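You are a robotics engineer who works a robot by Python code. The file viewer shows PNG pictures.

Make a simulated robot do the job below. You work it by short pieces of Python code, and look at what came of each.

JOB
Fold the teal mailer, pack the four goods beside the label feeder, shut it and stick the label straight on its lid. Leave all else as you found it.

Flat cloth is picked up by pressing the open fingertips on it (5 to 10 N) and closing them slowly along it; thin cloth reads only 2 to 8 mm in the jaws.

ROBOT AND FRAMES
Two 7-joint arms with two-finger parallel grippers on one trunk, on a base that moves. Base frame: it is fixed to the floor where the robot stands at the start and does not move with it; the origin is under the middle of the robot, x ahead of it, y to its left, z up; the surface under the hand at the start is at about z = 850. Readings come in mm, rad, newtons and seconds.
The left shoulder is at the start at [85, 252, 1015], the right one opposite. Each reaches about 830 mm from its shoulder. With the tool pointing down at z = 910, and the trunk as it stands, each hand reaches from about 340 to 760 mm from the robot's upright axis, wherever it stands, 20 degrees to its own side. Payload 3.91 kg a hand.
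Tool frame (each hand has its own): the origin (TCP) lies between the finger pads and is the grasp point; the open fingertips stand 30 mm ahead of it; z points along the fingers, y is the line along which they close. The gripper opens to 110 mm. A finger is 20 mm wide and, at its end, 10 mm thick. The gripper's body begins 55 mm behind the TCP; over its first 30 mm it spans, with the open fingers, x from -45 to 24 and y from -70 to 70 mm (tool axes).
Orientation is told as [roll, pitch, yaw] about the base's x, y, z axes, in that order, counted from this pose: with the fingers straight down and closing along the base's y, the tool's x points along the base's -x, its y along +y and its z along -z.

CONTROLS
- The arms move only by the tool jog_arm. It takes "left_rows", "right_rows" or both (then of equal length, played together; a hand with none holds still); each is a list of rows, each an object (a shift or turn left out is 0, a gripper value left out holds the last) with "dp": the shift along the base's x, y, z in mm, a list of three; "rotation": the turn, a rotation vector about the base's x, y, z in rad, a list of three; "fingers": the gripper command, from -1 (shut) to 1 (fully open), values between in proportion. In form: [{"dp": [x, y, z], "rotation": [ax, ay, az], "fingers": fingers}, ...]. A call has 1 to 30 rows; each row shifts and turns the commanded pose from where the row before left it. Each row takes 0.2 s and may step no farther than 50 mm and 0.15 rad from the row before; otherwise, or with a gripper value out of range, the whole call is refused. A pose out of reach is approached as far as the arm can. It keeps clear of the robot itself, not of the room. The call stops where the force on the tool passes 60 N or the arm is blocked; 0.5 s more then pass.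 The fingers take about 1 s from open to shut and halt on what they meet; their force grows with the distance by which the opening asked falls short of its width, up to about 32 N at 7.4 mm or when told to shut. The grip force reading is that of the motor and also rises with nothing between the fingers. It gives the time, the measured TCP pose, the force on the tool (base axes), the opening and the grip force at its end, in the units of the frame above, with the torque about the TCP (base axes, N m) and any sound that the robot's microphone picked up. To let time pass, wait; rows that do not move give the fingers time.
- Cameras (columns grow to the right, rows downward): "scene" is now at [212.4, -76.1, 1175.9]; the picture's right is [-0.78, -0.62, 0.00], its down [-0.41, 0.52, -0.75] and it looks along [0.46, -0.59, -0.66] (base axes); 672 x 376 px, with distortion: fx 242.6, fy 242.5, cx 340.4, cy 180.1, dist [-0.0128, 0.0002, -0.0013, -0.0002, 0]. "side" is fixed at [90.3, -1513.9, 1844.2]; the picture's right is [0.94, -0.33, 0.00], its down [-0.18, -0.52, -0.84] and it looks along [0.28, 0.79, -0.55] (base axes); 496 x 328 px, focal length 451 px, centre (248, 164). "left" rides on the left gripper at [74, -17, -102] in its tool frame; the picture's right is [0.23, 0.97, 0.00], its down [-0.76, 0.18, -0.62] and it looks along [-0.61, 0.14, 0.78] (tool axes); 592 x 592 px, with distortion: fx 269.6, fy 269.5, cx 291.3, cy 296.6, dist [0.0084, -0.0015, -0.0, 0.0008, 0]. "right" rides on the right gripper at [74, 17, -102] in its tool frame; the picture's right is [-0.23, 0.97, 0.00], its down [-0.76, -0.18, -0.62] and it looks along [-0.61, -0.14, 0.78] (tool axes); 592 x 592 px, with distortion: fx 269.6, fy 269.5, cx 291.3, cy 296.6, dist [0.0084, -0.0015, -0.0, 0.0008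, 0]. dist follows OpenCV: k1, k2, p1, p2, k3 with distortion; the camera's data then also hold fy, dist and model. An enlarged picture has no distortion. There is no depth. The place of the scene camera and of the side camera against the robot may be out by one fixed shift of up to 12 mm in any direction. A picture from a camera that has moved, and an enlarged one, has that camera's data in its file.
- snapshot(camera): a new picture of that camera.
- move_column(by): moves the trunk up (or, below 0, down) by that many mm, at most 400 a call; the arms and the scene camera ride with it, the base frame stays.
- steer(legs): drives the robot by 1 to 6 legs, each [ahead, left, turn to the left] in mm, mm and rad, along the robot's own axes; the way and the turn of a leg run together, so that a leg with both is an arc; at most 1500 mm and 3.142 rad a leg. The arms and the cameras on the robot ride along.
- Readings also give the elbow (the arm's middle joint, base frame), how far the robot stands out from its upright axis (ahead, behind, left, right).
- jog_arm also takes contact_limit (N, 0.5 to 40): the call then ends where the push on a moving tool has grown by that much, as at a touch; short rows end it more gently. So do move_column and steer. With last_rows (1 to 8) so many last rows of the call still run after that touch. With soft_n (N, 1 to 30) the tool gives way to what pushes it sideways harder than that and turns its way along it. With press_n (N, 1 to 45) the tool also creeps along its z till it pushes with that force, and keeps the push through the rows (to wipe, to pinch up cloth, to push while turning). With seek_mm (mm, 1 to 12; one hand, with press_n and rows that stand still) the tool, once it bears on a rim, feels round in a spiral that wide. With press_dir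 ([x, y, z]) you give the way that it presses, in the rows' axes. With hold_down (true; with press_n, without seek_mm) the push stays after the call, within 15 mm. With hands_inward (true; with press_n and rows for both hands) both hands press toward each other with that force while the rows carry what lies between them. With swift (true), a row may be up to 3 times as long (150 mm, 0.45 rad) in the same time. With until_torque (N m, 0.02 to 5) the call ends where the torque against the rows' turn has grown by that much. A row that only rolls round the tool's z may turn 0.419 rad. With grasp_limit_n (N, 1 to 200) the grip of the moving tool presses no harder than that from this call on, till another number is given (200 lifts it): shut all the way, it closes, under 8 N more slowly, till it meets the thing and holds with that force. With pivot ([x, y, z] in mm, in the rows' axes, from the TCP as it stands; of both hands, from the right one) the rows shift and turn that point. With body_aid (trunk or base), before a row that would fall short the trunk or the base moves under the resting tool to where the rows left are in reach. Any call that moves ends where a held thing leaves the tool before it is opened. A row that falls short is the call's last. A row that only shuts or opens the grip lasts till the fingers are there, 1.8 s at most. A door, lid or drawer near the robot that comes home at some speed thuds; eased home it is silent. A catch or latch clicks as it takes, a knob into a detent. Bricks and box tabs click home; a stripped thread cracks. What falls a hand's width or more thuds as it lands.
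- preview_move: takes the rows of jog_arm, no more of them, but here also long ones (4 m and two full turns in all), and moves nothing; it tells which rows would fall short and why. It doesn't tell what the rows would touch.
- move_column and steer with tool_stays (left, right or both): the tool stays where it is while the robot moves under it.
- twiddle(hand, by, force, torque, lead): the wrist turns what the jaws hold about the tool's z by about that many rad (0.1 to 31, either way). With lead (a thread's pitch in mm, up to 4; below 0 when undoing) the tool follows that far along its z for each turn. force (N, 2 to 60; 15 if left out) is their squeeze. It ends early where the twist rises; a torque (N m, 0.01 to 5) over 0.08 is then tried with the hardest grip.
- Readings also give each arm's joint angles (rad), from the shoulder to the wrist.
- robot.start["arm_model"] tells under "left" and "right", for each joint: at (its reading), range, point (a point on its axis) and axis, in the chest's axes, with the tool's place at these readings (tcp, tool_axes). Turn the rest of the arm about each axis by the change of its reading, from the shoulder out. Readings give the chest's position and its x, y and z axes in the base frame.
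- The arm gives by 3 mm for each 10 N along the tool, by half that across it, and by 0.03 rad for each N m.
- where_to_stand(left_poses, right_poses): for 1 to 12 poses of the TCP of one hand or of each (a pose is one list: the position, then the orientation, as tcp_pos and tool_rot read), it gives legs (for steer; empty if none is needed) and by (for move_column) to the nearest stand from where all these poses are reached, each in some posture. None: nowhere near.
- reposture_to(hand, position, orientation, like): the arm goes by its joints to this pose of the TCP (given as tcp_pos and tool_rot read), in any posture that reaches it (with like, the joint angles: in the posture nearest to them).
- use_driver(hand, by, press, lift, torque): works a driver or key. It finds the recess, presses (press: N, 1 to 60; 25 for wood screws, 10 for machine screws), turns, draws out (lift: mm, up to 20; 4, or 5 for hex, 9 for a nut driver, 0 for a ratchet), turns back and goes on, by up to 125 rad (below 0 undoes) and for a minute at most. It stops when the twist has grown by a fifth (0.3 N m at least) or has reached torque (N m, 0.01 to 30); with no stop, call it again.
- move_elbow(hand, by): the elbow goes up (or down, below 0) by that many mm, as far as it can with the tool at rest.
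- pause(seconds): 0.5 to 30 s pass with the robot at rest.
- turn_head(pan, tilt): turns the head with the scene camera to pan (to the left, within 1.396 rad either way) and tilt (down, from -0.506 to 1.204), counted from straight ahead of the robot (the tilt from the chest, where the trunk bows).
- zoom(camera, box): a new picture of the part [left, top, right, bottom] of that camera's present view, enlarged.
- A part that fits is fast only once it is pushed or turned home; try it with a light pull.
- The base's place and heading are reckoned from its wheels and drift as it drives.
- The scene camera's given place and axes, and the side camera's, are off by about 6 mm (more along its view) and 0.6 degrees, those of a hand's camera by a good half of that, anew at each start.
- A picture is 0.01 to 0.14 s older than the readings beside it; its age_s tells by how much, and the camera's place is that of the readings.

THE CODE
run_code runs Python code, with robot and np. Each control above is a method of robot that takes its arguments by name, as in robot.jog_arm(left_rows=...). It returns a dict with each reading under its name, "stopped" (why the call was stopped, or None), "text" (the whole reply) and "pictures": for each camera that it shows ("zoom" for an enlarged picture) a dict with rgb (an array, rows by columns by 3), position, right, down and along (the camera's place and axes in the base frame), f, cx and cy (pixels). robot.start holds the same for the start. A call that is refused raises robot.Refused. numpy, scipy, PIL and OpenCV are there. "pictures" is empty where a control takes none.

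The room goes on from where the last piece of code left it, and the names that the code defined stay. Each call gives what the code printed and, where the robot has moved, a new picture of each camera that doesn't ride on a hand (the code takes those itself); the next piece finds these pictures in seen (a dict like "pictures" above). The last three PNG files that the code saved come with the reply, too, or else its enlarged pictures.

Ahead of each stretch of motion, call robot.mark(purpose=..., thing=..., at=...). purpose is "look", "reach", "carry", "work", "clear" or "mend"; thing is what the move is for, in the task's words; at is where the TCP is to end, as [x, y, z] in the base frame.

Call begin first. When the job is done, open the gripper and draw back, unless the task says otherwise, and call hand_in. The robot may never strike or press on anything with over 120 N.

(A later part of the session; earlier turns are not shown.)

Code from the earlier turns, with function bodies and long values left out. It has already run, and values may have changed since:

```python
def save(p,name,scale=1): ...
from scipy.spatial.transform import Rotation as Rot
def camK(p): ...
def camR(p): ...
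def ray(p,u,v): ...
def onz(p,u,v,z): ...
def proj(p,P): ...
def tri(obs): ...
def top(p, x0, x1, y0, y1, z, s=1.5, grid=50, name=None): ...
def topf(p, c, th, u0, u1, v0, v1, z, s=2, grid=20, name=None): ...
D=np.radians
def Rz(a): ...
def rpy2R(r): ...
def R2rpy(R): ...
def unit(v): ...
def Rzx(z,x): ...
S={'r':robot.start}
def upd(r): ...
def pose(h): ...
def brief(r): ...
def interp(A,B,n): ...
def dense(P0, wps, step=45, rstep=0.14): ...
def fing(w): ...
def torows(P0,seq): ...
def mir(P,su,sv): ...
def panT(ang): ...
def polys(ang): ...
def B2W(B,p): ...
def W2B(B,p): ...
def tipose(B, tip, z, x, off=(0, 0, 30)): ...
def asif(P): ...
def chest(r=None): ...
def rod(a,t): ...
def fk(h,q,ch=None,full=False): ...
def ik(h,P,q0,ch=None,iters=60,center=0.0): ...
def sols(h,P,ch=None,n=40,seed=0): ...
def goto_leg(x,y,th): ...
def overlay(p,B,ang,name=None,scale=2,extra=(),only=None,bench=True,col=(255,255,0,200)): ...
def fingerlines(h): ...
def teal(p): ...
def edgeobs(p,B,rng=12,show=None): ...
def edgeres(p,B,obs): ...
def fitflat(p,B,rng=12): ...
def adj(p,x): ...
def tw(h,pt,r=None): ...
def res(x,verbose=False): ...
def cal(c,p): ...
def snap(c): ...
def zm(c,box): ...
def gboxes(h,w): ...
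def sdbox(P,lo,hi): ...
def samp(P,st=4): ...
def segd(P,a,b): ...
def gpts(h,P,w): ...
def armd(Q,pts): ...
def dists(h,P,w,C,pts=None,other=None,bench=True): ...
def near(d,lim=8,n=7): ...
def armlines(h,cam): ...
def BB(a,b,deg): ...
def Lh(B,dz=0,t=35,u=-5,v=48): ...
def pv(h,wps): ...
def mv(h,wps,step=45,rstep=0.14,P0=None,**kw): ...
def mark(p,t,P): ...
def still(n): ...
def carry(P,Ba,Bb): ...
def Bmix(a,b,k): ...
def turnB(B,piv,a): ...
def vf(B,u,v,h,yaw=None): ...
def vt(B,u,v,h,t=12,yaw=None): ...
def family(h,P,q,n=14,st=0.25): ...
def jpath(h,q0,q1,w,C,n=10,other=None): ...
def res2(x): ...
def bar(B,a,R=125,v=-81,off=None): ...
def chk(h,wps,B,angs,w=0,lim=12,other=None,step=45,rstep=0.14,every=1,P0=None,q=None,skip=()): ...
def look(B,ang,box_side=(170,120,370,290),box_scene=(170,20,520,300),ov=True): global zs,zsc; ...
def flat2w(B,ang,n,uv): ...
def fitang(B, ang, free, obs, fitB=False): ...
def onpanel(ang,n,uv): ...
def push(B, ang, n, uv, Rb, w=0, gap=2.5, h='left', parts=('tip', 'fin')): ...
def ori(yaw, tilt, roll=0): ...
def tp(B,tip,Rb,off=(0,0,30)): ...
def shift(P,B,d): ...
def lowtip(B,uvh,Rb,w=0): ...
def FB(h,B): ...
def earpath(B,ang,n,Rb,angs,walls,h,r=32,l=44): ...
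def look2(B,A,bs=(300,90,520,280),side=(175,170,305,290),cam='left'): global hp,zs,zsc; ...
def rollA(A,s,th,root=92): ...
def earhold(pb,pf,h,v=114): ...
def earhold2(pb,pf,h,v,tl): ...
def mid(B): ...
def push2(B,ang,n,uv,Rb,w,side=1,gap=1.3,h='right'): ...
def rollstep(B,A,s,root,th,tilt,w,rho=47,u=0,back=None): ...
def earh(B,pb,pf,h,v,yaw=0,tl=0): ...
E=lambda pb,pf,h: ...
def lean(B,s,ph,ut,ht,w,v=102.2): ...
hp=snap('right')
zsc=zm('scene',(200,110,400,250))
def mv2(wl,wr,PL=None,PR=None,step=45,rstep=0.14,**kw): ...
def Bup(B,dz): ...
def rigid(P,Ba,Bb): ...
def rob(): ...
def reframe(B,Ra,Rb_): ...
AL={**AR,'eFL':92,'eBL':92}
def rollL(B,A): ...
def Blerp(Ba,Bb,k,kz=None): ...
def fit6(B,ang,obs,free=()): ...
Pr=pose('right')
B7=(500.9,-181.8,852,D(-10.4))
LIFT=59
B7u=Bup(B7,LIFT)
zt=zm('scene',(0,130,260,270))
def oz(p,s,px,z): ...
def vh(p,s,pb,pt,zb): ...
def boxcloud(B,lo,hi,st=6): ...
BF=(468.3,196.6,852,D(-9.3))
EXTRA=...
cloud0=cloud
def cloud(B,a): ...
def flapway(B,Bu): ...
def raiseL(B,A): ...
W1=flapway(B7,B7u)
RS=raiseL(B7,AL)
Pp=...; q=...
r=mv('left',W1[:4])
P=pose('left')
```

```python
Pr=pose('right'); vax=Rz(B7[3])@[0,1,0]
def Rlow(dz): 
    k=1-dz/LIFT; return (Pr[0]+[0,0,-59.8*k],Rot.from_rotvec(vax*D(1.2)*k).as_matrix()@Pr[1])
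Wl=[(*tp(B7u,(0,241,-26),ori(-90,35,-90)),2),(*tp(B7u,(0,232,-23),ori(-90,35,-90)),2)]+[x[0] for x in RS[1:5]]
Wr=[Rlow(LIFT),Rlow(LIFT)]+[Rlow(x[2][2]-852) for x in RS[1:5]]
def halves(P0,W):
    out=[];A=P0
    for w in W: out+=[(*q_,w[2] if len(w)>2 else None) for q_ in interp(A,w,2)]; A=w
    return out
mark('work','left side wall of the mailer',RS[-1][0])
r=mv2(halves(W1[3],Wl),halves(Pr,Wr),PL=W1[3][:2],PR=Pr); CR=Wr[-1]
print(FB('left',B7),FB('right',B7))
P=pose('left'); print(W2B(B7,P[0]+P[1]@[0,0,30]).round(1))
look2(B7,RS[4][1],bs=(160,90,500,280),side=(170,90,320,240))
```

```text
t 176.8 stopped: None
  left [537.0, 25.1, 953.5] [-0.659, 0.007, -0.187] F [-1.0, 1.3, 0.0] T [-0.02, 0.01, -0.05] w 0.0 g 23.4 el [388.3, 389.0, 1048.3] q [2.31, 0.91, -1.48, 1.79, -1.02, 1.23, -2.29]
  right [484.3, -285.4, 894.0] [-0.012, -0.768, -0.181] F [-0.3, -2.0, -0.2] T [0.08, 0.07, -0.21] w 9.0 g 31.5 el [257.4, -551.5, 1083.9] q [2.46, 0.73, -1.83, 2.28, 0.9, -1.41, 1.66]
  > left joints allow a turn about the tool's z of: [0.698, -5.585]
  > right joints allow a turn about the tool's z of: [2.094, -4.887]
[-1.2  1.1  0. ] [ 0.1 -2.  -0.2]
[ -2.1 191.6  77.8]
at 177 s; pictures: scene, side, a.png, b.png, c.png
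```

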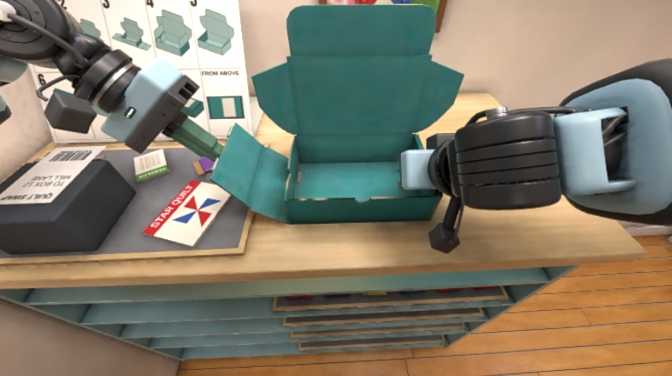

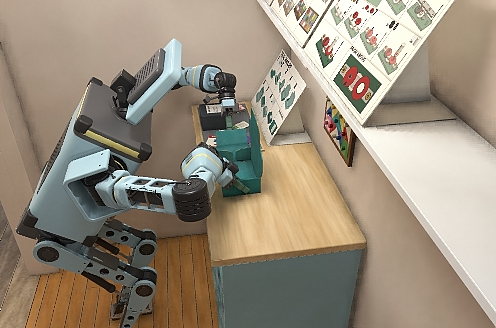

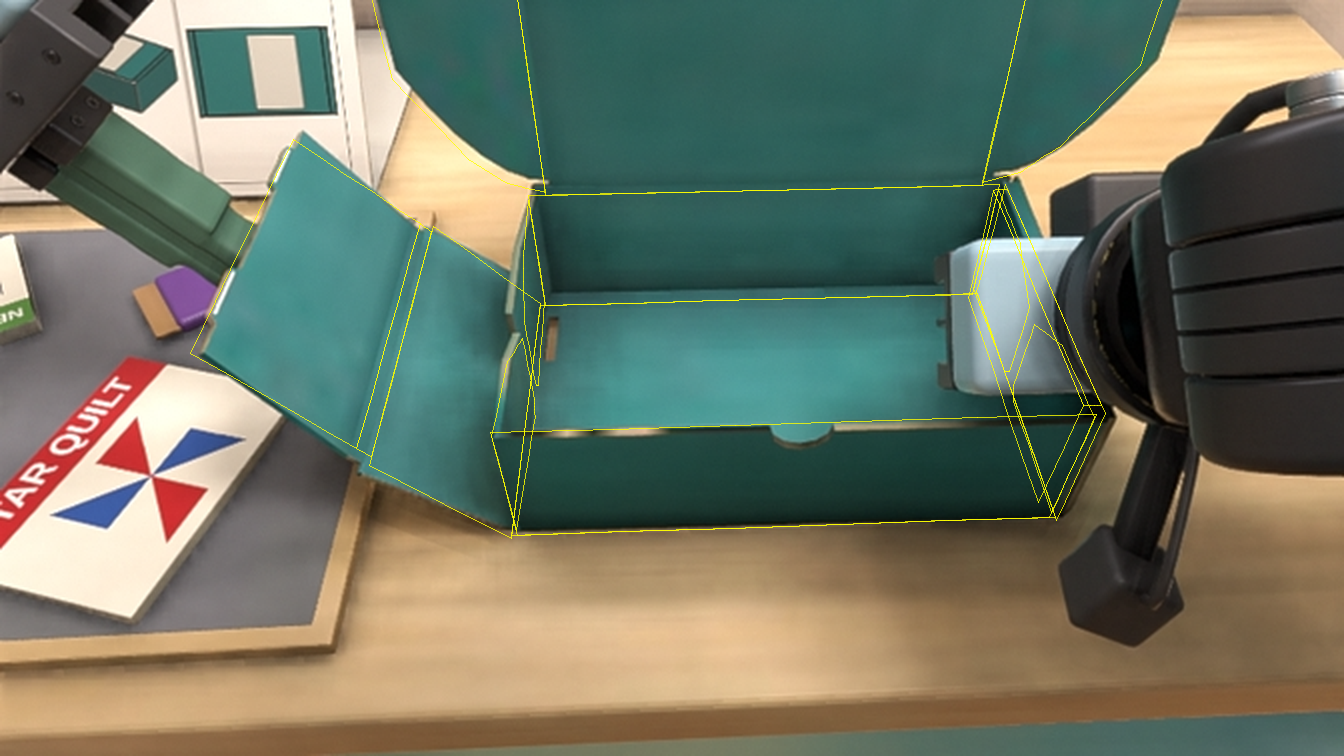

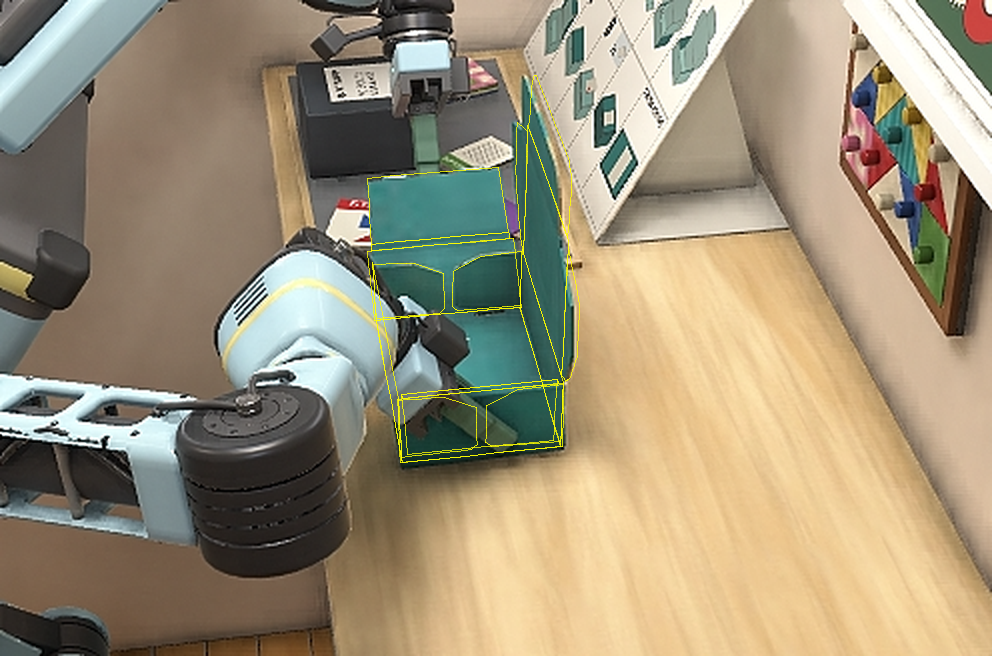

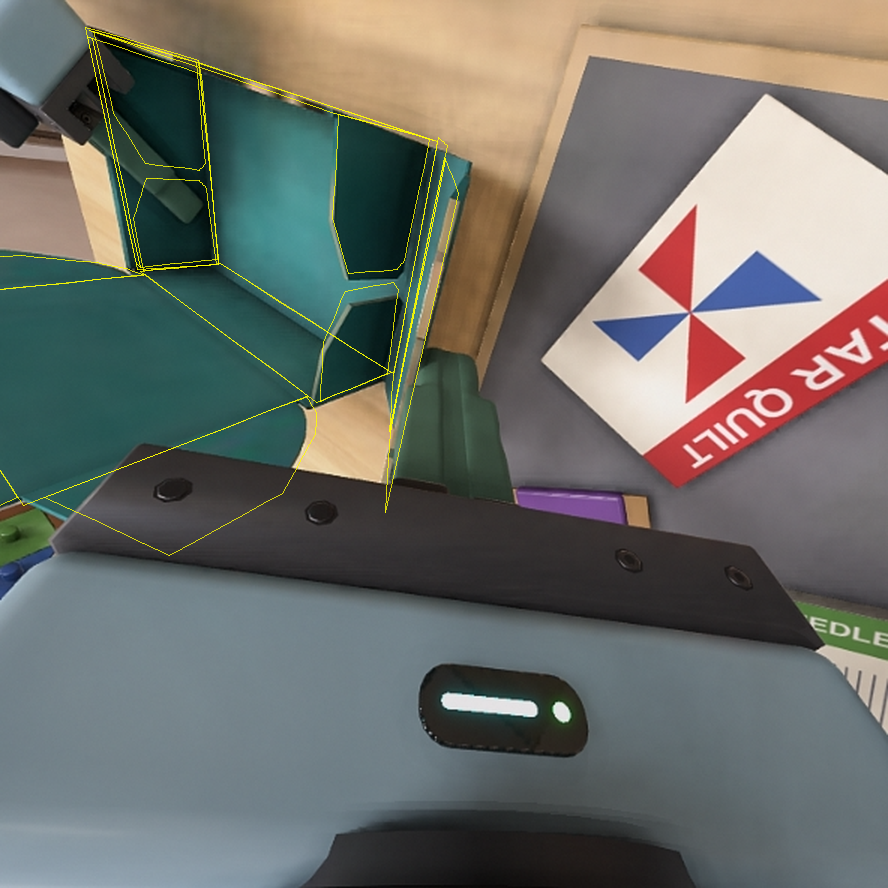

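```python
CR2=(CR[0]+[0,0,-2.5],CR[1])
r=mv2(halves(RS[4][0],[x[0] for x in RS[5:]]),[(*CR2,None,1.3)],PL=RS[4][0][:2],PR=CR); CR=CR2
print(FB('left',B7),FB('right',B7))
P=pose('left'); print(W2B(B7,P[0]+P[1]@[0,0,30]).round(1))
look2(B7,RS[-1][1],bs=(200,90,500,260),side=(190,110,290,210))
save(zsc,'a.png',2)
```

```text
t 178.8 stopped: None
  left [523.0, -49.0, 981.5] [-0.786, 0.002, -0.182] F [0.4, 1.1, -0.3] T [0.04, 0.02, -0.01] w 0.0 g 23.2 el [411.3, 351.8, 1054.9] q [2.33, 0.77, -1.46, 1.78, -0.99, 1.09, -2.19]
  right [483.3, -285.5, 891.8] [-0.008, -0.762, -0.175] F [1.1, -1.4, 5.1] T [0.09, 0.35, -0.08] w 9.0 g 32.2 el [258.4, -548.3, 1080.8] q [2.46, 0.73, -1.82, 2.28, 0.92, -1.41, 1.65]
  > left joints allow a turn about the tool's z of: [0.873, -5.76]
  > right joints allow a turn about the tool's z of: [2.094, -4.887]
[ 0.2  1.2 -0.3] [ 1.3 -1.2  5.1]
[ -2.3 113.4 108.3]
at 179 s; pictures: scene, side, b.png, c.png, a.png
```

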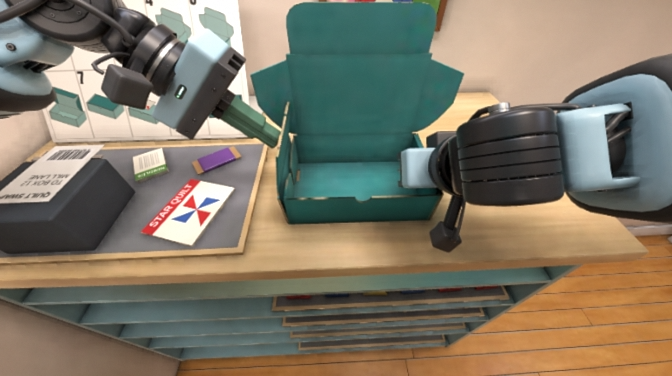

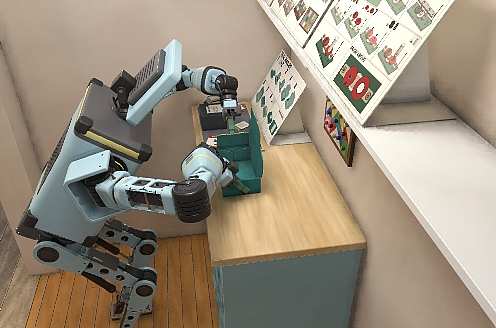

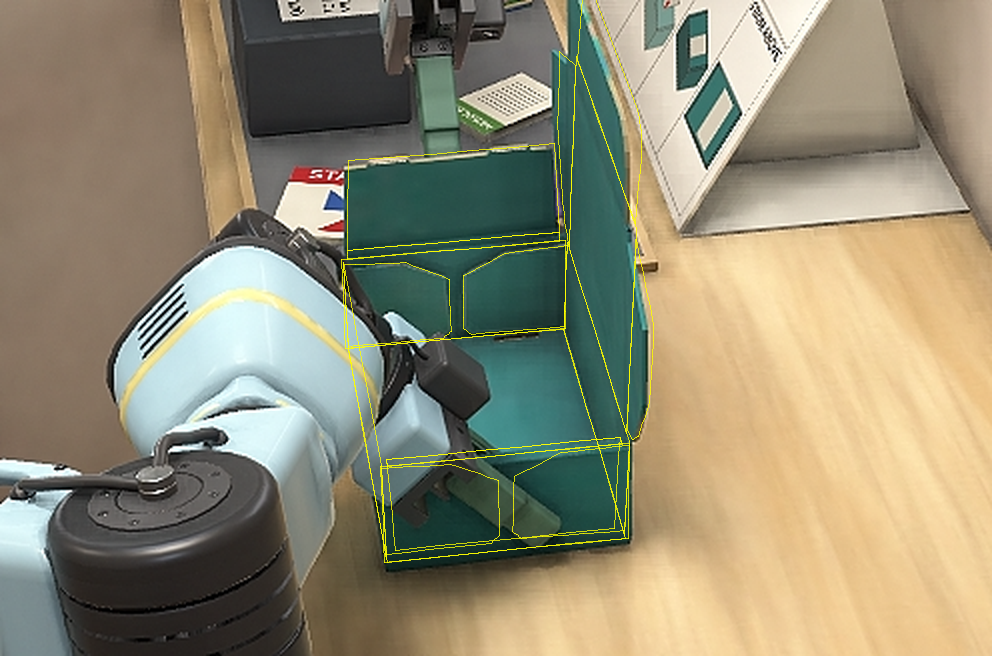

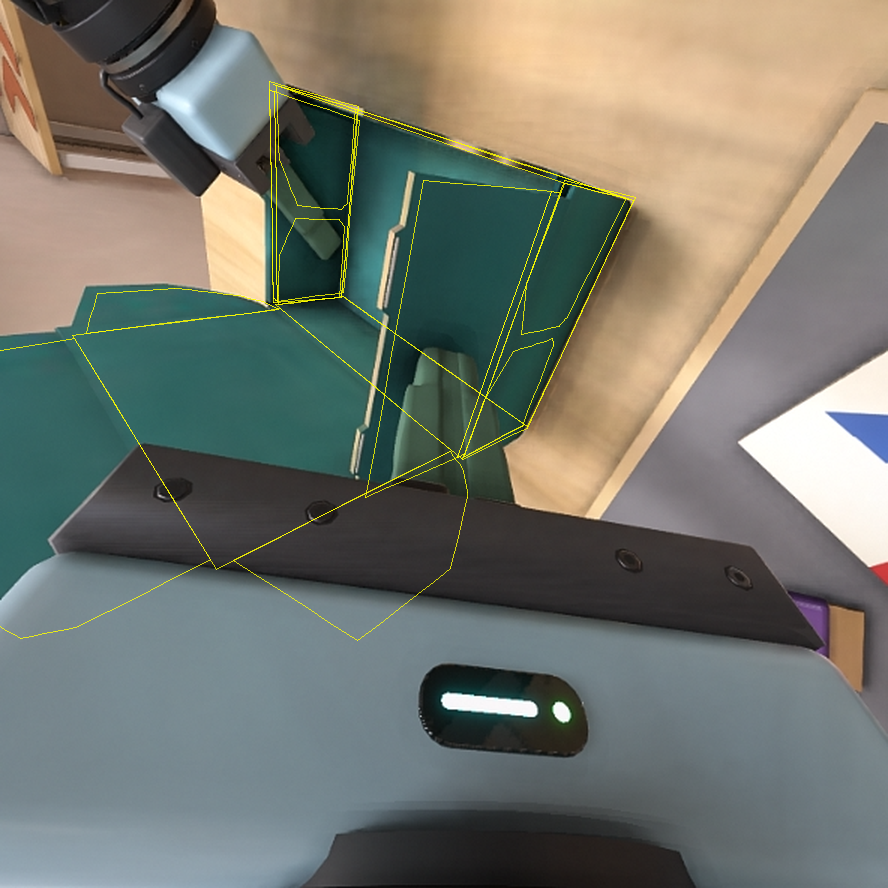

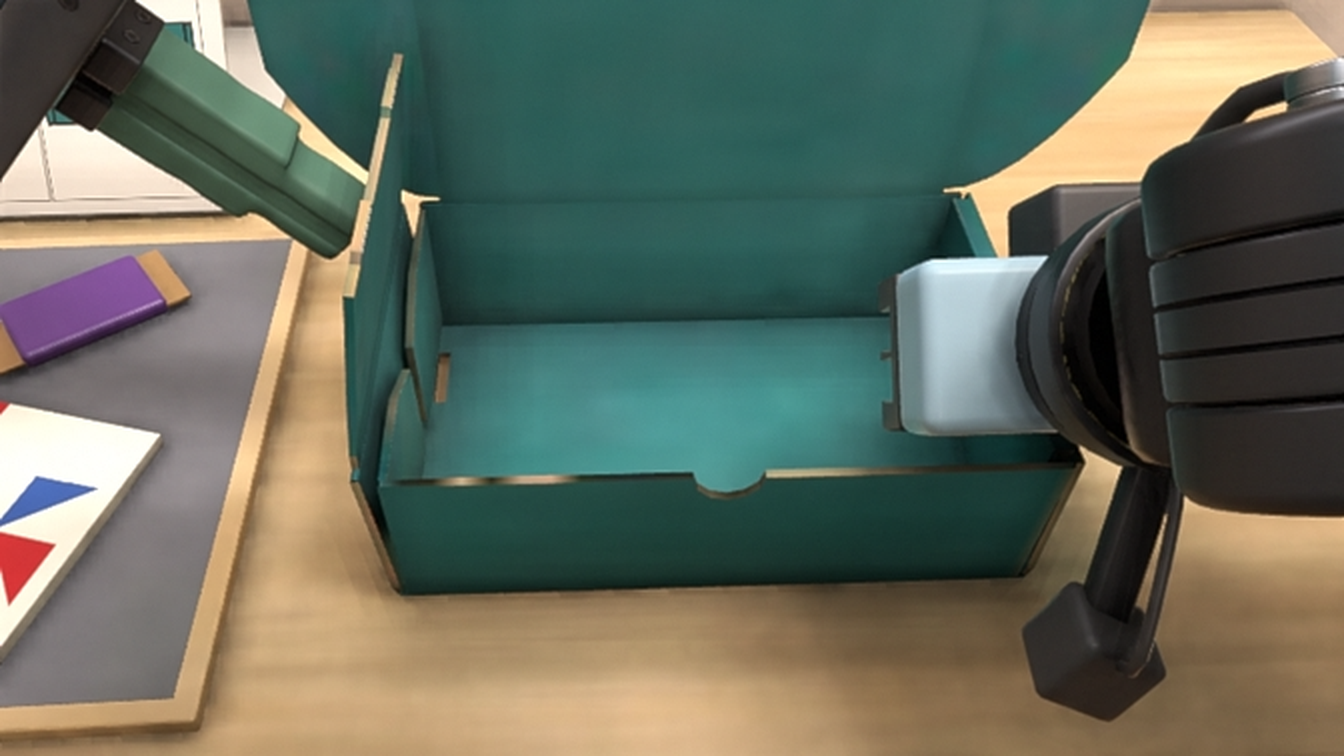

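```python
obs=[(zsc,2,'base',(64,103.6),(442,327)),(zsc,2,'sideL',(-66.8,106),(400,594)),(zsc,2,'sideR',(-66.8,-106),(1024,574)),(zsc,2,'front',(-127.8,103.6),(381,486)),(zsc,2,'back',(128.2,103.6),(422,203)),
(zsc,2,'sideL',(-66.8,169.4),(354,482)),(zsc,2,'sideR',(-66.8,-169.4),(1080,460)),(zsc,2,'inL',(-60,236.2),(348,295)),(zsc,2,'inL',(60,236.2),(399,56)),
(hp,1.5,'sideL',(-66.8,106),(634,200)),(hp,1.5,'sideL',(66.8,106),(526,430)),(hp,1.5,'inL',(-60,236.2),(412,174))]
A10,B8=fitang(B7,{**AL,'sideL':84,'stripL':8,'inL':8},['front','back','sideL','inL'],obs,fitB=True); print(np.round(B8[:3],1),np.degrees(B8[3]))
overlay(zsc,B8,A10,'a.png',2,bench=False); overlay(hp,B8,A10,'c.png',1.5,bench=False,only=['base','sideL','inL','front','back','sideR'])
for h in('left','right'):
    P=pose(h); print(h,W2B(B8,P[0]+P[1]@[0,0,30]).round(1))
```

```text
{'back': 82.1, 'front': 87.1, 'lid': 0, 'tuck': -2, 'eFR': 90, 'eBR': 90, 'sideR': 90, 'stripR': 90, 'inR': 90, 'eFL': 92, 'eBL': 92, 'sideL': 85.5, 'stripL': 8, 'inL': 5.4} res 12.0
[ 501.2 -183.2  852. ] -10.293072661935296
left [ -2.6 114.8 108.3]
right [  21.4 -103.9   18.1]
at 179 s; pictures: a.png, c.png
```

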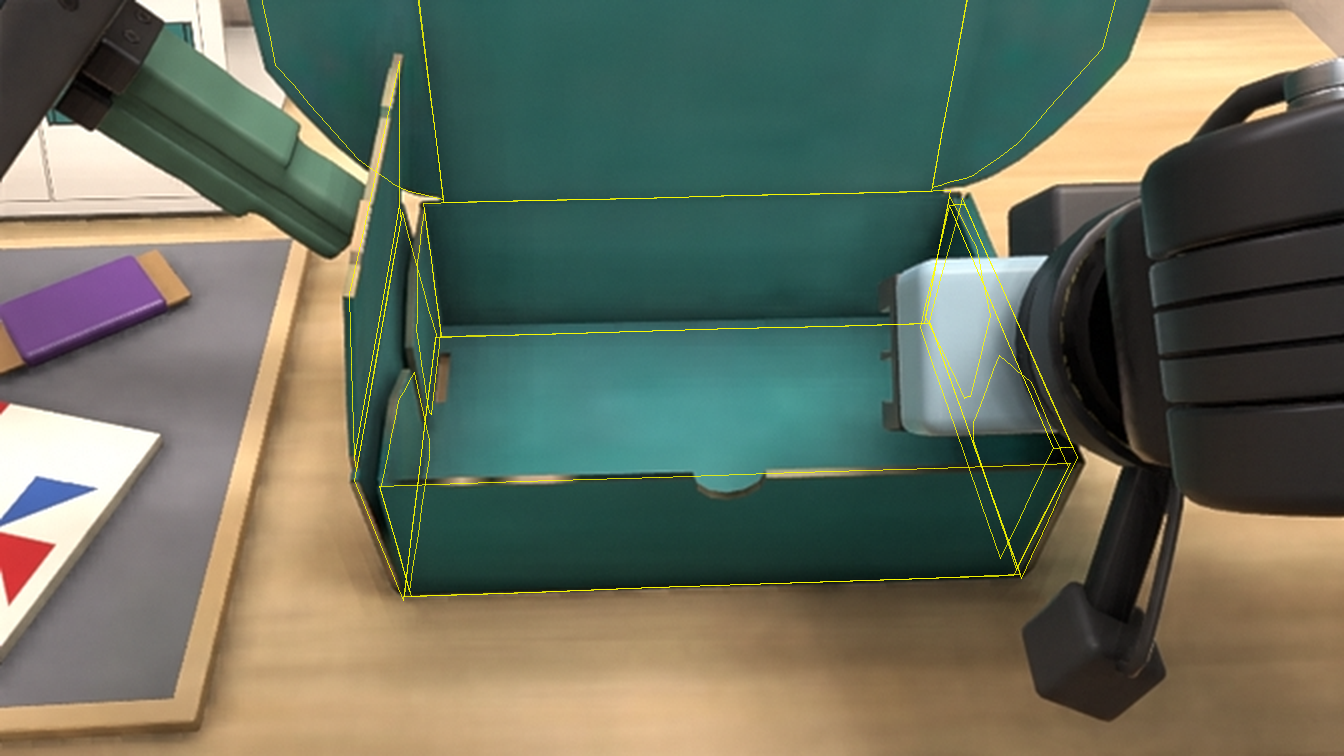

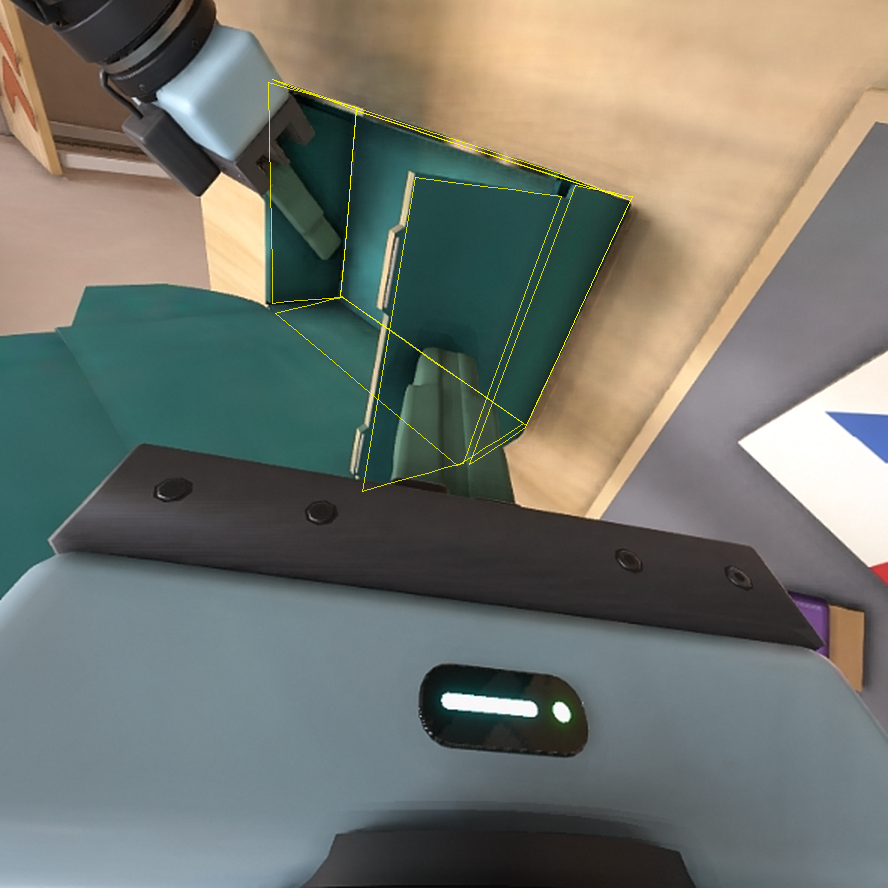

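```python
B8=(501.8,-183.2,852,D(-10.3)); AL={**AL,'back':88.5,'front':88,'eFL':90,'eBL':90}
RL=[rollstep(B8,AL,'L',90.5,th,tl,2 if bk is None else None,rho=45,back=bk) for th,tl,bk in [(15,45,None),(30,44,114),(45,42,118),(60,36,118),(75,29,114),(90,21,111),(103,13,110),(114,6,109.5),(124,0,109.5),(133,0,109.5),(141,0,109.5)]]
print([x[0][2] for x in RL])
# go from the commanded pose; correct the 2 mm the hand lags in u
Wl=[(x[0][0]+Rz(B8[3])@[1.5,0,0],x[0][1],x[0][2]) for x in RL]
r=mv('left',Wl[:7],P0=RS[-1][0][:2],step=6,contact_limit=12)
print(FB('left',B8),FB('right',B8))
P=pose('left'); w=S['r']['left_width']; print('inner',W2B(B8,P[0]+P[1]@[0,-w/2,30]).round(1),'outer',W2B(B8,P[0]+P[1]@[0,w/2,30]).round(1))
look2(B8,RL[6][1],bs=(200,90,500,260),side=(190,110,290,210))
save(zsc,'a.png',2); save(hp,'c.png',1.5)
```

```text
[2, np.float64(37.0), np.float64(57.5), np.float64(64.75), np.float64(62.75), np.float64(58.5), np.float64(54.75), np.float64(51.0), np.float64(47.5), np.float64(43.25), np.float64(39.0)]
t 182.8 stopped: None
  left [517.2, -92.1, 932.9] [-0.225, 0.0, -0.176] F [-0.2, 0.0, 1.7] T [-0.07, -0.01, -0.01] w 55.0 g 0.0 el [438.1, 245.6, 1112.4] q [2.5, 0.42, -1.69, 1.64, -1.2, 1.36, -1.95]
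  right [483.1, -285.3, 891.7] [-0.008, -0.758, -0.173] F [2.0, 0.9, 3.7] T [0.11, 0.37, -0.05] w 9.0 g 32.0 el [258.4, -548.3, 1080.8] q [2.46, 0.73, -1.82, 2.28, 0.92, -1.4, 1.65]
  > left joints allow a turn about the tool's z of: [1.047, -5.236]
[-0.2 -0.   1.7] [1.8 1.2 3.7]
inner [-1.  58.9 57.8] outer [ -1.2 112.5  45.5]
at 183 s; pictures: scene, side, b.png, a.png, c.png
```

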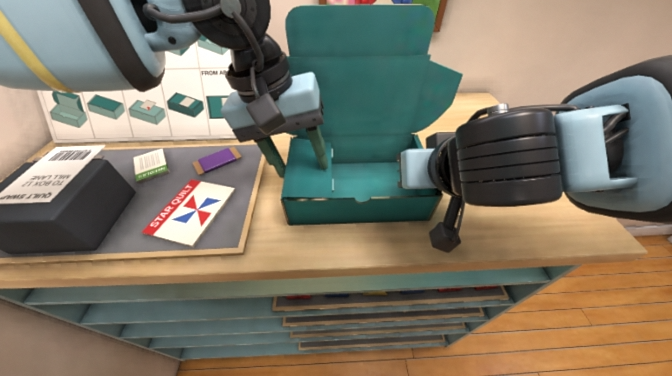

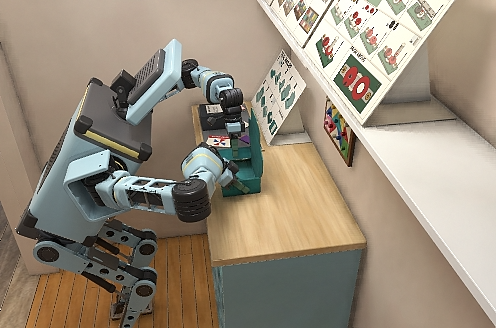

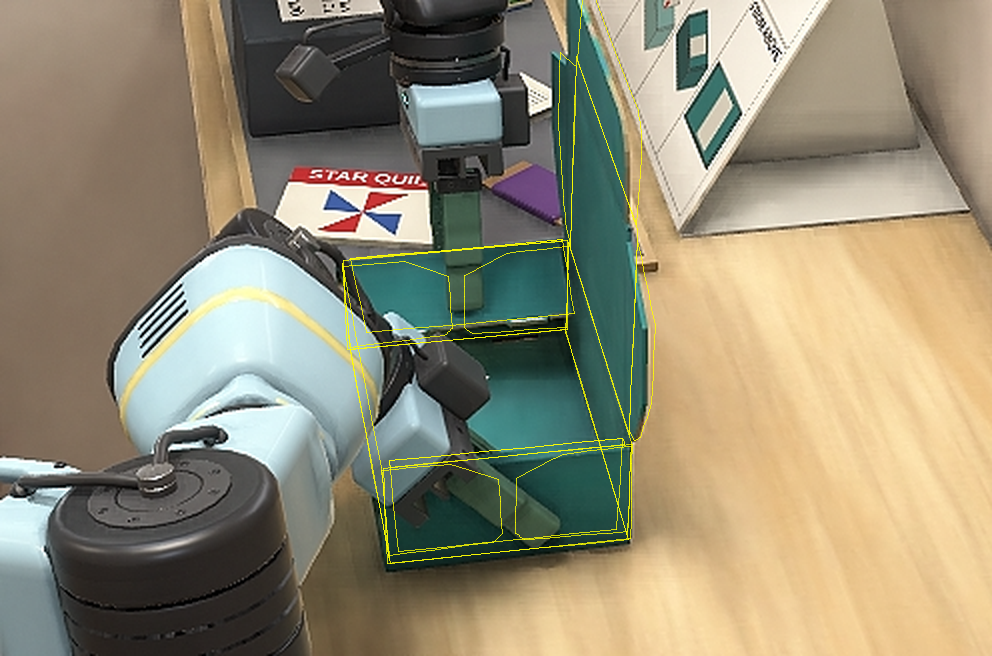

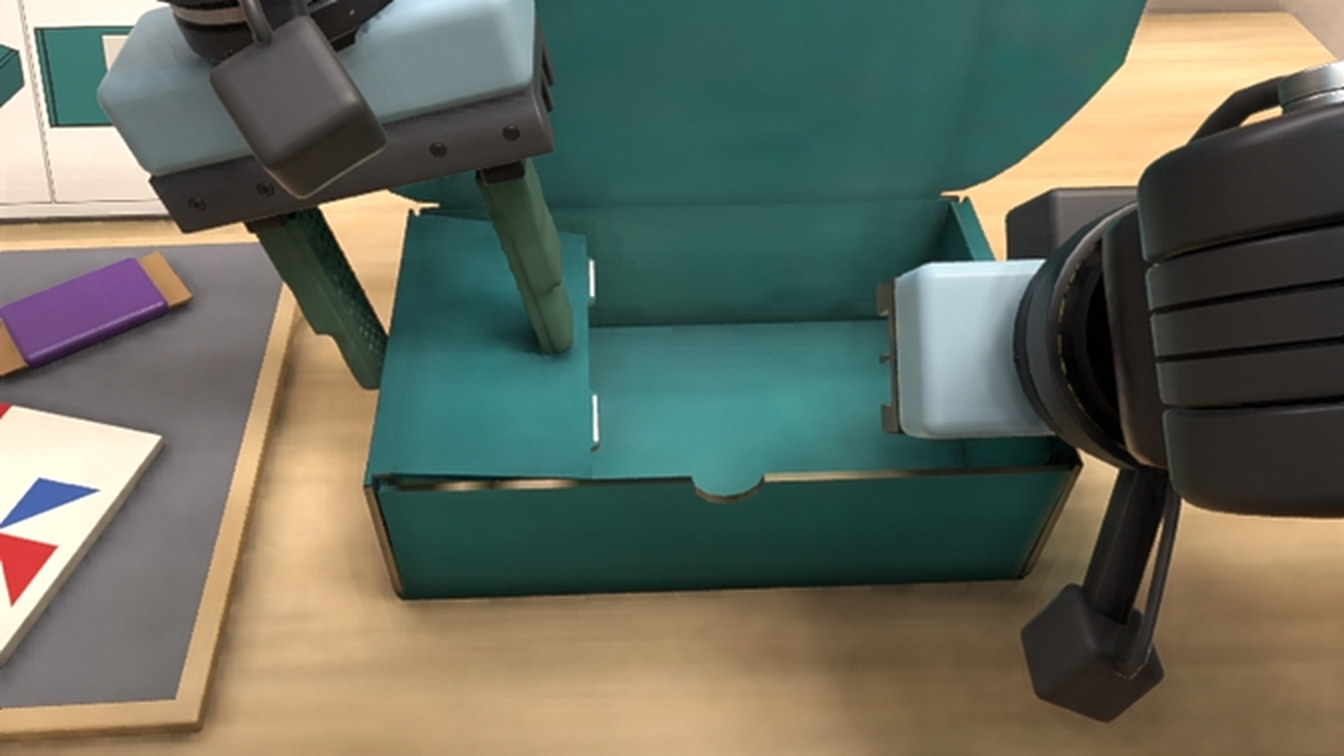

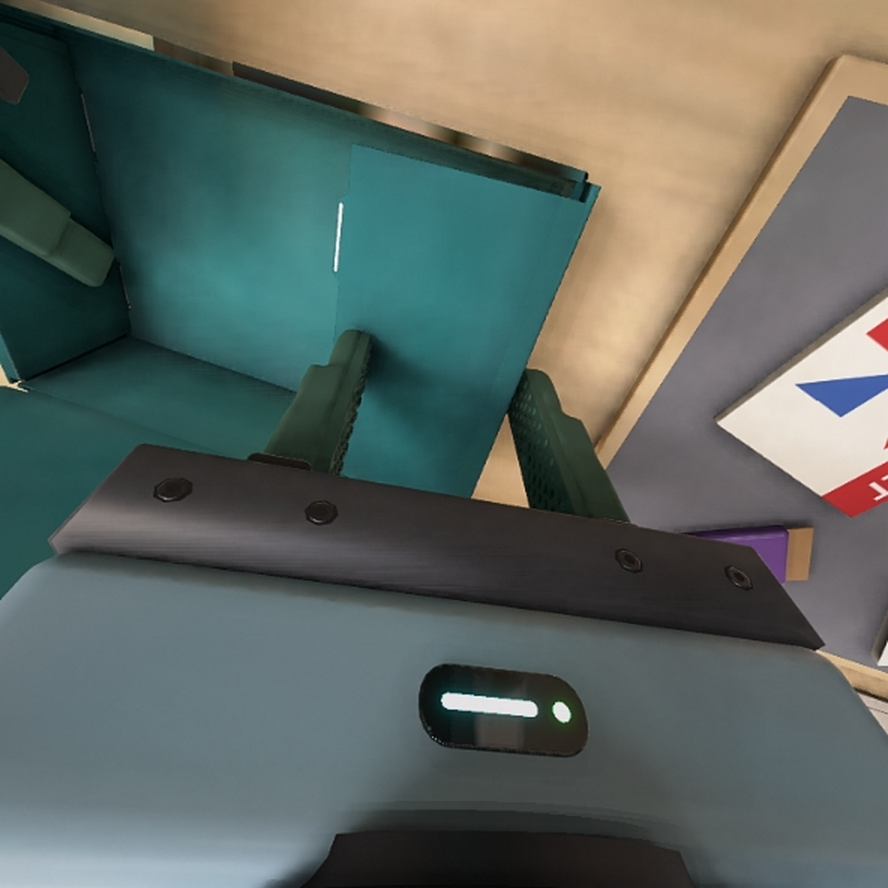

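```python
cor=Rz(B8[3])@[1.2,-1.8,0]
def leanroll(B,A,th,ph,u,back=109.3,rho=44):
    an=rollA(A,'L',th,90); Rb=ori(0,ph,0)
    for w in np.arange(4,110,0.25):
        P=push2(B,an,'inL',(u,175.5+rho),Rb,w,-1,h='left')
        if W2B(B,P[0]+P[1]@[0,w/2,30])[1]>=back: break
    return P
LR=[leanroll(B8,AL,*x) for x in [(141,6,4),(149,17,11),(156,28,19),(163,38,26)]]+[lean(B8,'L',45,33,26.5,14,102.2)]
for x in LR: print(W2B(B8,x[0]+x[1]@[0,0,30]).round(1),x[2],W2B(B8,x[0]+x[1]@[23.5,0,-55]).round(1))
W2=[(x[0]+cor,x[1],x[2]) for x in [y[0] for y in RL[7:10]]+LR]
r=mv('left',W2,P0=Wl[6][:2],step=6,rstep=0.1,contact_limit=12); CL=W2[-1]
print(FB('left',B8),FB('right',B8))
P=pose('left'); print('tip',W2B(B8,P[0]+P[1]@[0,0,30]).round(1),'palm edge',W2B(B8,P[0]+P[1]@[23.5,0,-55]).round(1))
hp=snap('left'); save(hp,'a.png',1.5); z=zm('left',(230,280,370,380)); save(z,'c.png',1.5)
```

```text
[ 9.7 90.3 31.6] 38.0 [-22.5  90.3 113.6]
[19.7 92.8 29.4] 33.25 [-27.7  92.8 103.8]
[27.5 95.1 28.2] 28.5 [-33.2  95.1  92.3]
[33.5 97.6 27.2] 23.75 [-37.4  97.6  79.7]
[ 33.  102.2  26.5] 14 [-43.7 102.2  70. ]
t 185.3 stopped: stopped in row 9 (left hand): the force on the tool changed by as much as was asked; the commanded pose now lies on the row's line, as far along as the tool got
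  left [523.0, -93.8, 916.8] [0.009, -0.075, -0.178] F [1.0, 2.5, -0.2] T [-0.09, -0.04, -0.06] w 32.6 g 3.3 el [434.3, 206.2, 1130.0] q [2.56, 0.3, -1.79, 1.61, -1.28, 1.44, -1.88]
  right [484.9, -287.4, 891.9] [-0.011, -0.744, -0.181] F [-1.6, -2.7, 0.4] T [0.1, -0.02, 0.18] w 9.0 g 32.2 el [254.9, -548.6, 1080.9] q [2.46, 0.73, -1.82, 2.27, 0.94, -1.41, 1.65]
  > left joints allow a turn about the tool's z of: [1.047, -5.061]
  > stopped in row 9 (left hand): the force on the tool changed by as much as was asked; the commanded pose now lies on the row's line, as far along as the tool got
[ 0.5  2.6 -0.2] [-1.1 -2.9  0.4]
tip [ 7.1 92.  34.9] palm edge [-22.7  91.2 117.9]
at 185 s; pictures: scene, side, a.png, c.png
```

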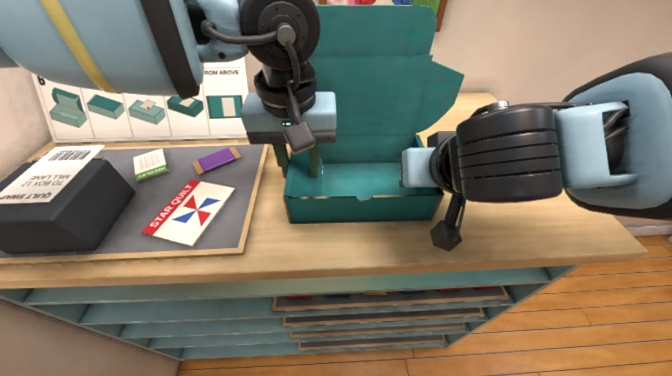

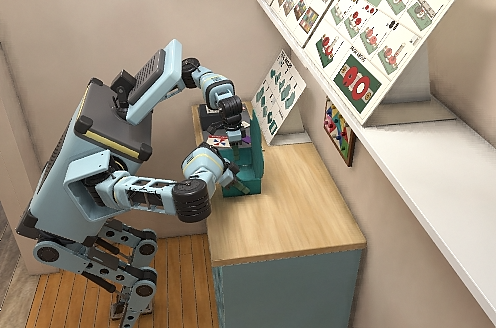

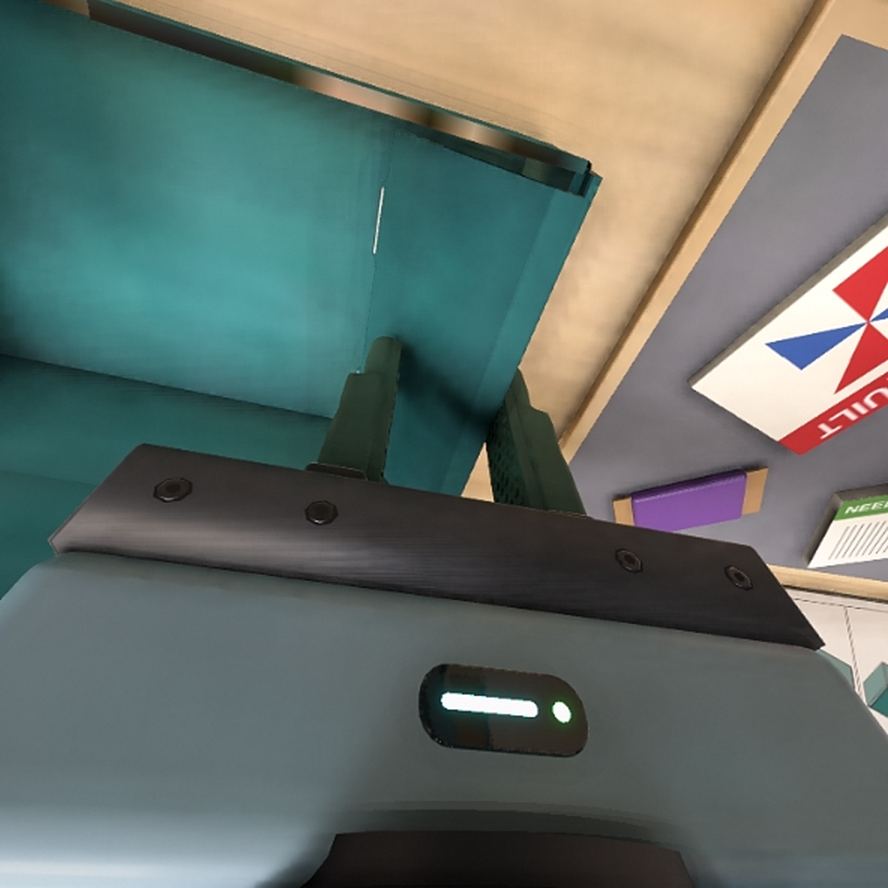

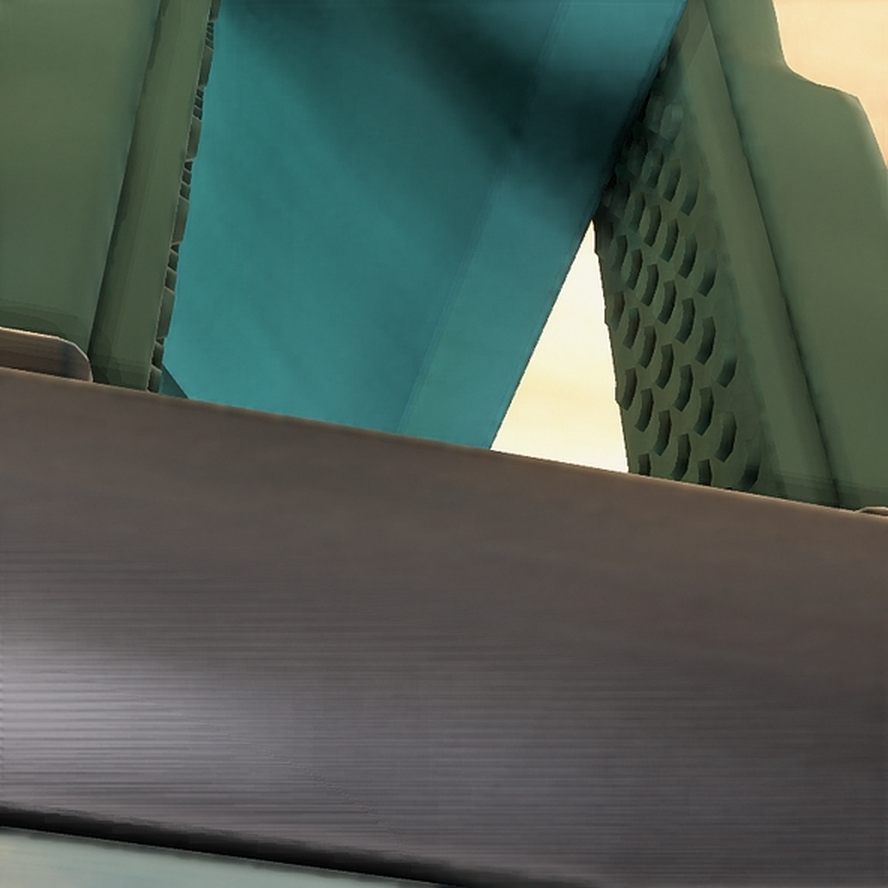

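```python
cor=Rz(B8[3])@[0.5,1.8,0]
W2=[(x[0]+cor,x[1],x[2]) for x in LR[1:]]; W2[0]=(W2[0][0]+Rz(B8[3])@[0,0.8,0],W2[0][1],32.0)
W2[1]=(*W2[1][:2],28.0)
r=mv('left',W2,step=4,rstep=0.075); CL=W2[-1]
print(FB('left',B8),FB('right',B8))
P=pose('left'); print('tip',W2B(B8,P[0]+P[1]@[0,0,30]).round(1),'palm edge',W2B(B8,P[0]+P[1]@[23.5,0,-55]).round(1))
hp=snap('left'); save(hp,'a.png',1.5); z=zm('left',(230,280,370,380)); save(z,'c.png',1.5)
```

```text
t 188.2 stopped: None
  left [530.8, -87.8, 905.0] [-0.022, -0.786, -0.18] F [-0.6, -3.9, 8.8] T [-0.44, 0.11, -0.49] w 17.7 g 14.9 el [425.9, 227.4, 1153.6] q [2.66, 0.35, -1.98, 2.1, -2.1, 1.28, -1.26]
  right [485.4, -287.2, 891.4] [-0.01, -0.733, -0.195] F [2.6, 1.5, -1.1] T [0.18, 0.34, -0.08] w 9.0 g 32.1 el [258.7, -548.9, 1081.1] q [2.46, 0.73, -1.82, 2.26, 0.95, -1.42, 1.65]
  > left joints allow a turn about the tool's z of: [1.92, -5.061]
[ 0.1 -3.9  8.8] [ 2.3  1.9 -1.1]
tip [32.7 98.4 31.8] palm edge [-44.  100.3  75.2]
at 188 s; pictures: scene, side, a.png, c.png
```

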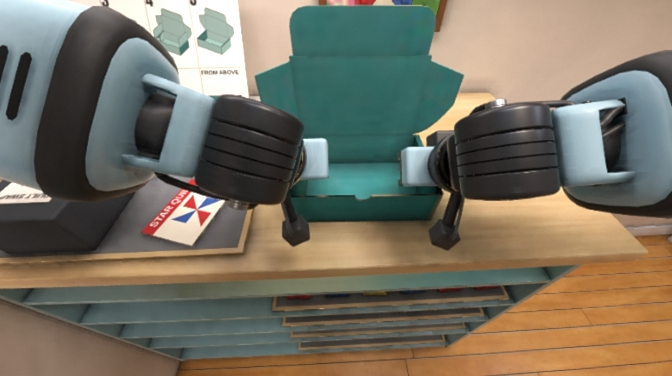

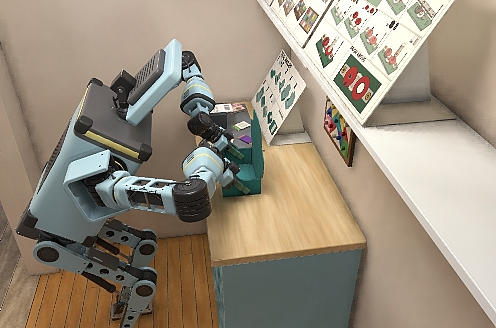

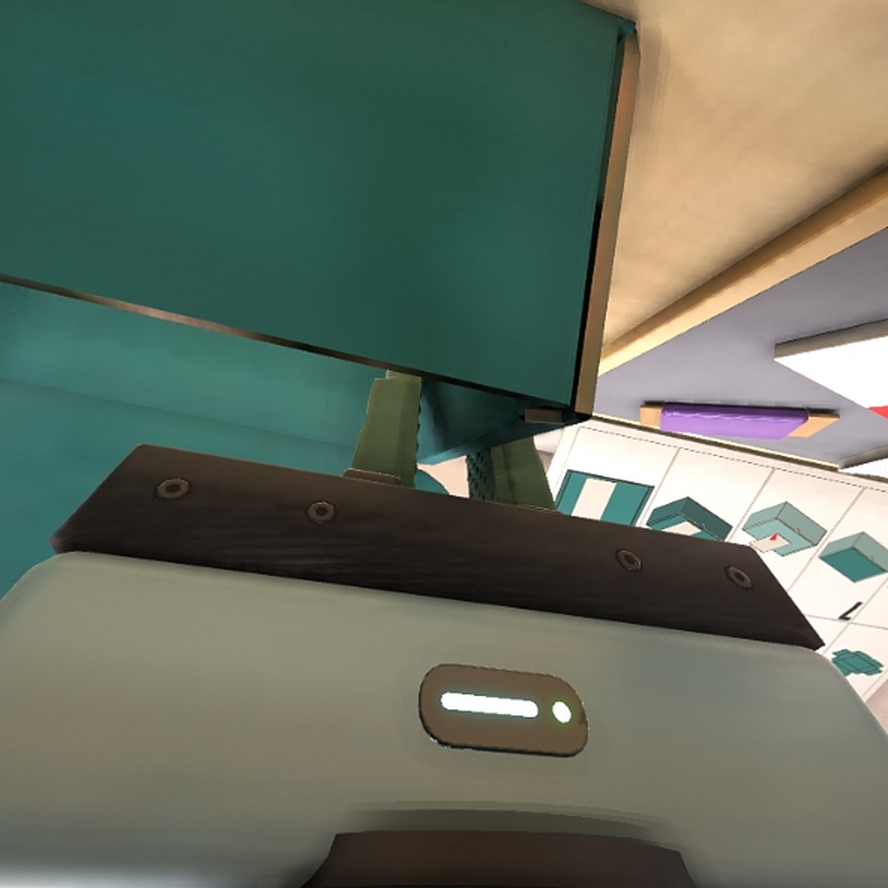

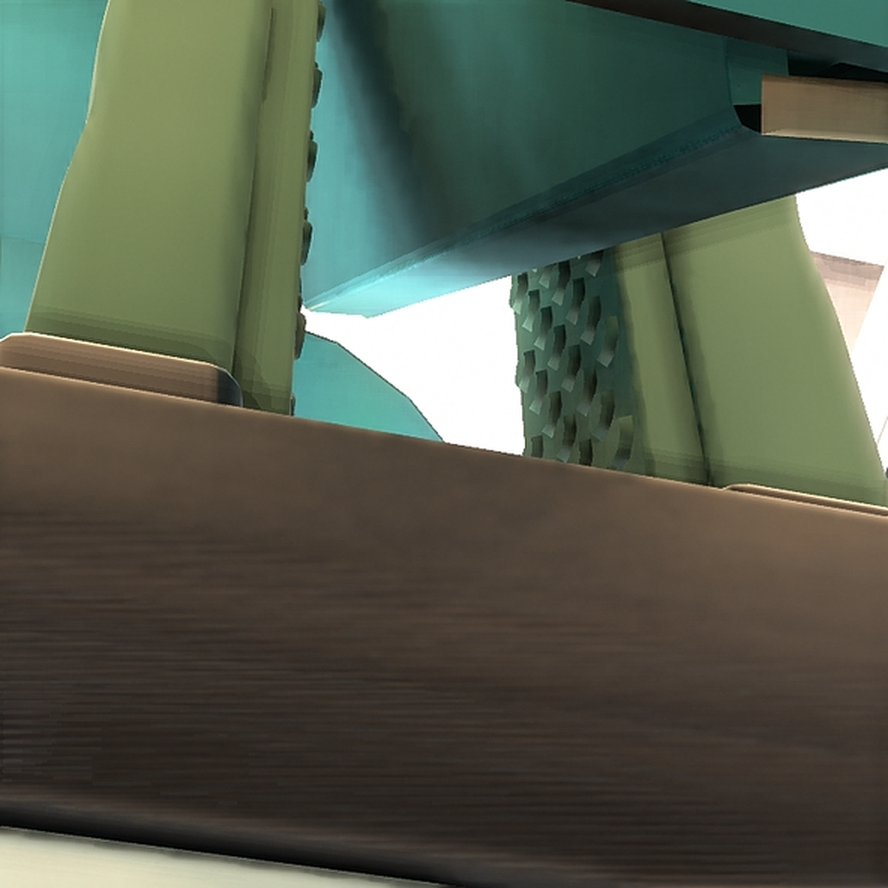

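```python
def rowsB(B,ds,fs=None):
    return [dict({'dp':(Rz(B[3])@np.array(d,float)).tolist()},**({} if (fs is None or fs[i] is None) else {'fingers':fs[i]})) for i,d in enumerate(ds)]
def tipB(h,B): P=pose(h); print(h,'tip',W2B(B,P[0]+P[1]@[0,0,30]).round(1),'palm edge',W2B(B,P[0]+P[1]@[23.5,0,-55]).round(1),'F',FB(h,B),'T',(Rz(B[3]).T@S['r'][h+'_ft_torque']).round(2),'w',S['r'][h+'_width'])
r=brief(robot.jog_arm(left_rows=rowsB(B8,[(-1,0,3),(0,1.5,1),(0,1.5,1),(0,1,0.5),(0,0,0),(0,0,0)],[None,-1,None,None,None,None])))
tipB('left',B8); tipB('right',B8)
hp=snap('left'); save(hp,'a.png',1.5); z=zm('left',(260,240,420,360)); save(z,'c.png',1.5)
```

```text
t 189.5 stopped: None
  left [531.5, -83.8, 907.1] [-0.007, -0.788, -0.189] F [-2.1, -3.2, 1.2] T [-0.17, -0.13, -0.23] w 8.7 g 30.8 el [425.9, 229.4, 1151.9] q [2.67, 0.36, -1.98, 2.11, -2.1, 1.28, -1.27]
  right [483.7, -287.7, 891.4] [-0.009, -0.735, -0.189] F [1.6, 2.1, -0.3] T [0.2, 0.28, -0.03] w 9.0 g 32.0 el [258.2, -547.9, 1080.6] q [2.46, 0.73, -1.82, 2.26, 0.95, -1.41, 1.65]
  > left joints allow a turn about the tool's z of: [1.92, -4.887]
left tip [ 32.7 102.7  33.9] palm edge [-44.1 104.   77.2] F [-1.5 -3.5  1.2] T [-0.14 -0.16 -0.23] w 8.7
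right tip [  21.  -106.5   17.1] palm edge [ -53.4 -105.1   64.4] F [ 1.2  2.4 -0.3] T [ 0.15  0.31 -0.03] w 9.0
at 190 s; pictures: scene, side, a.png, c.png
```

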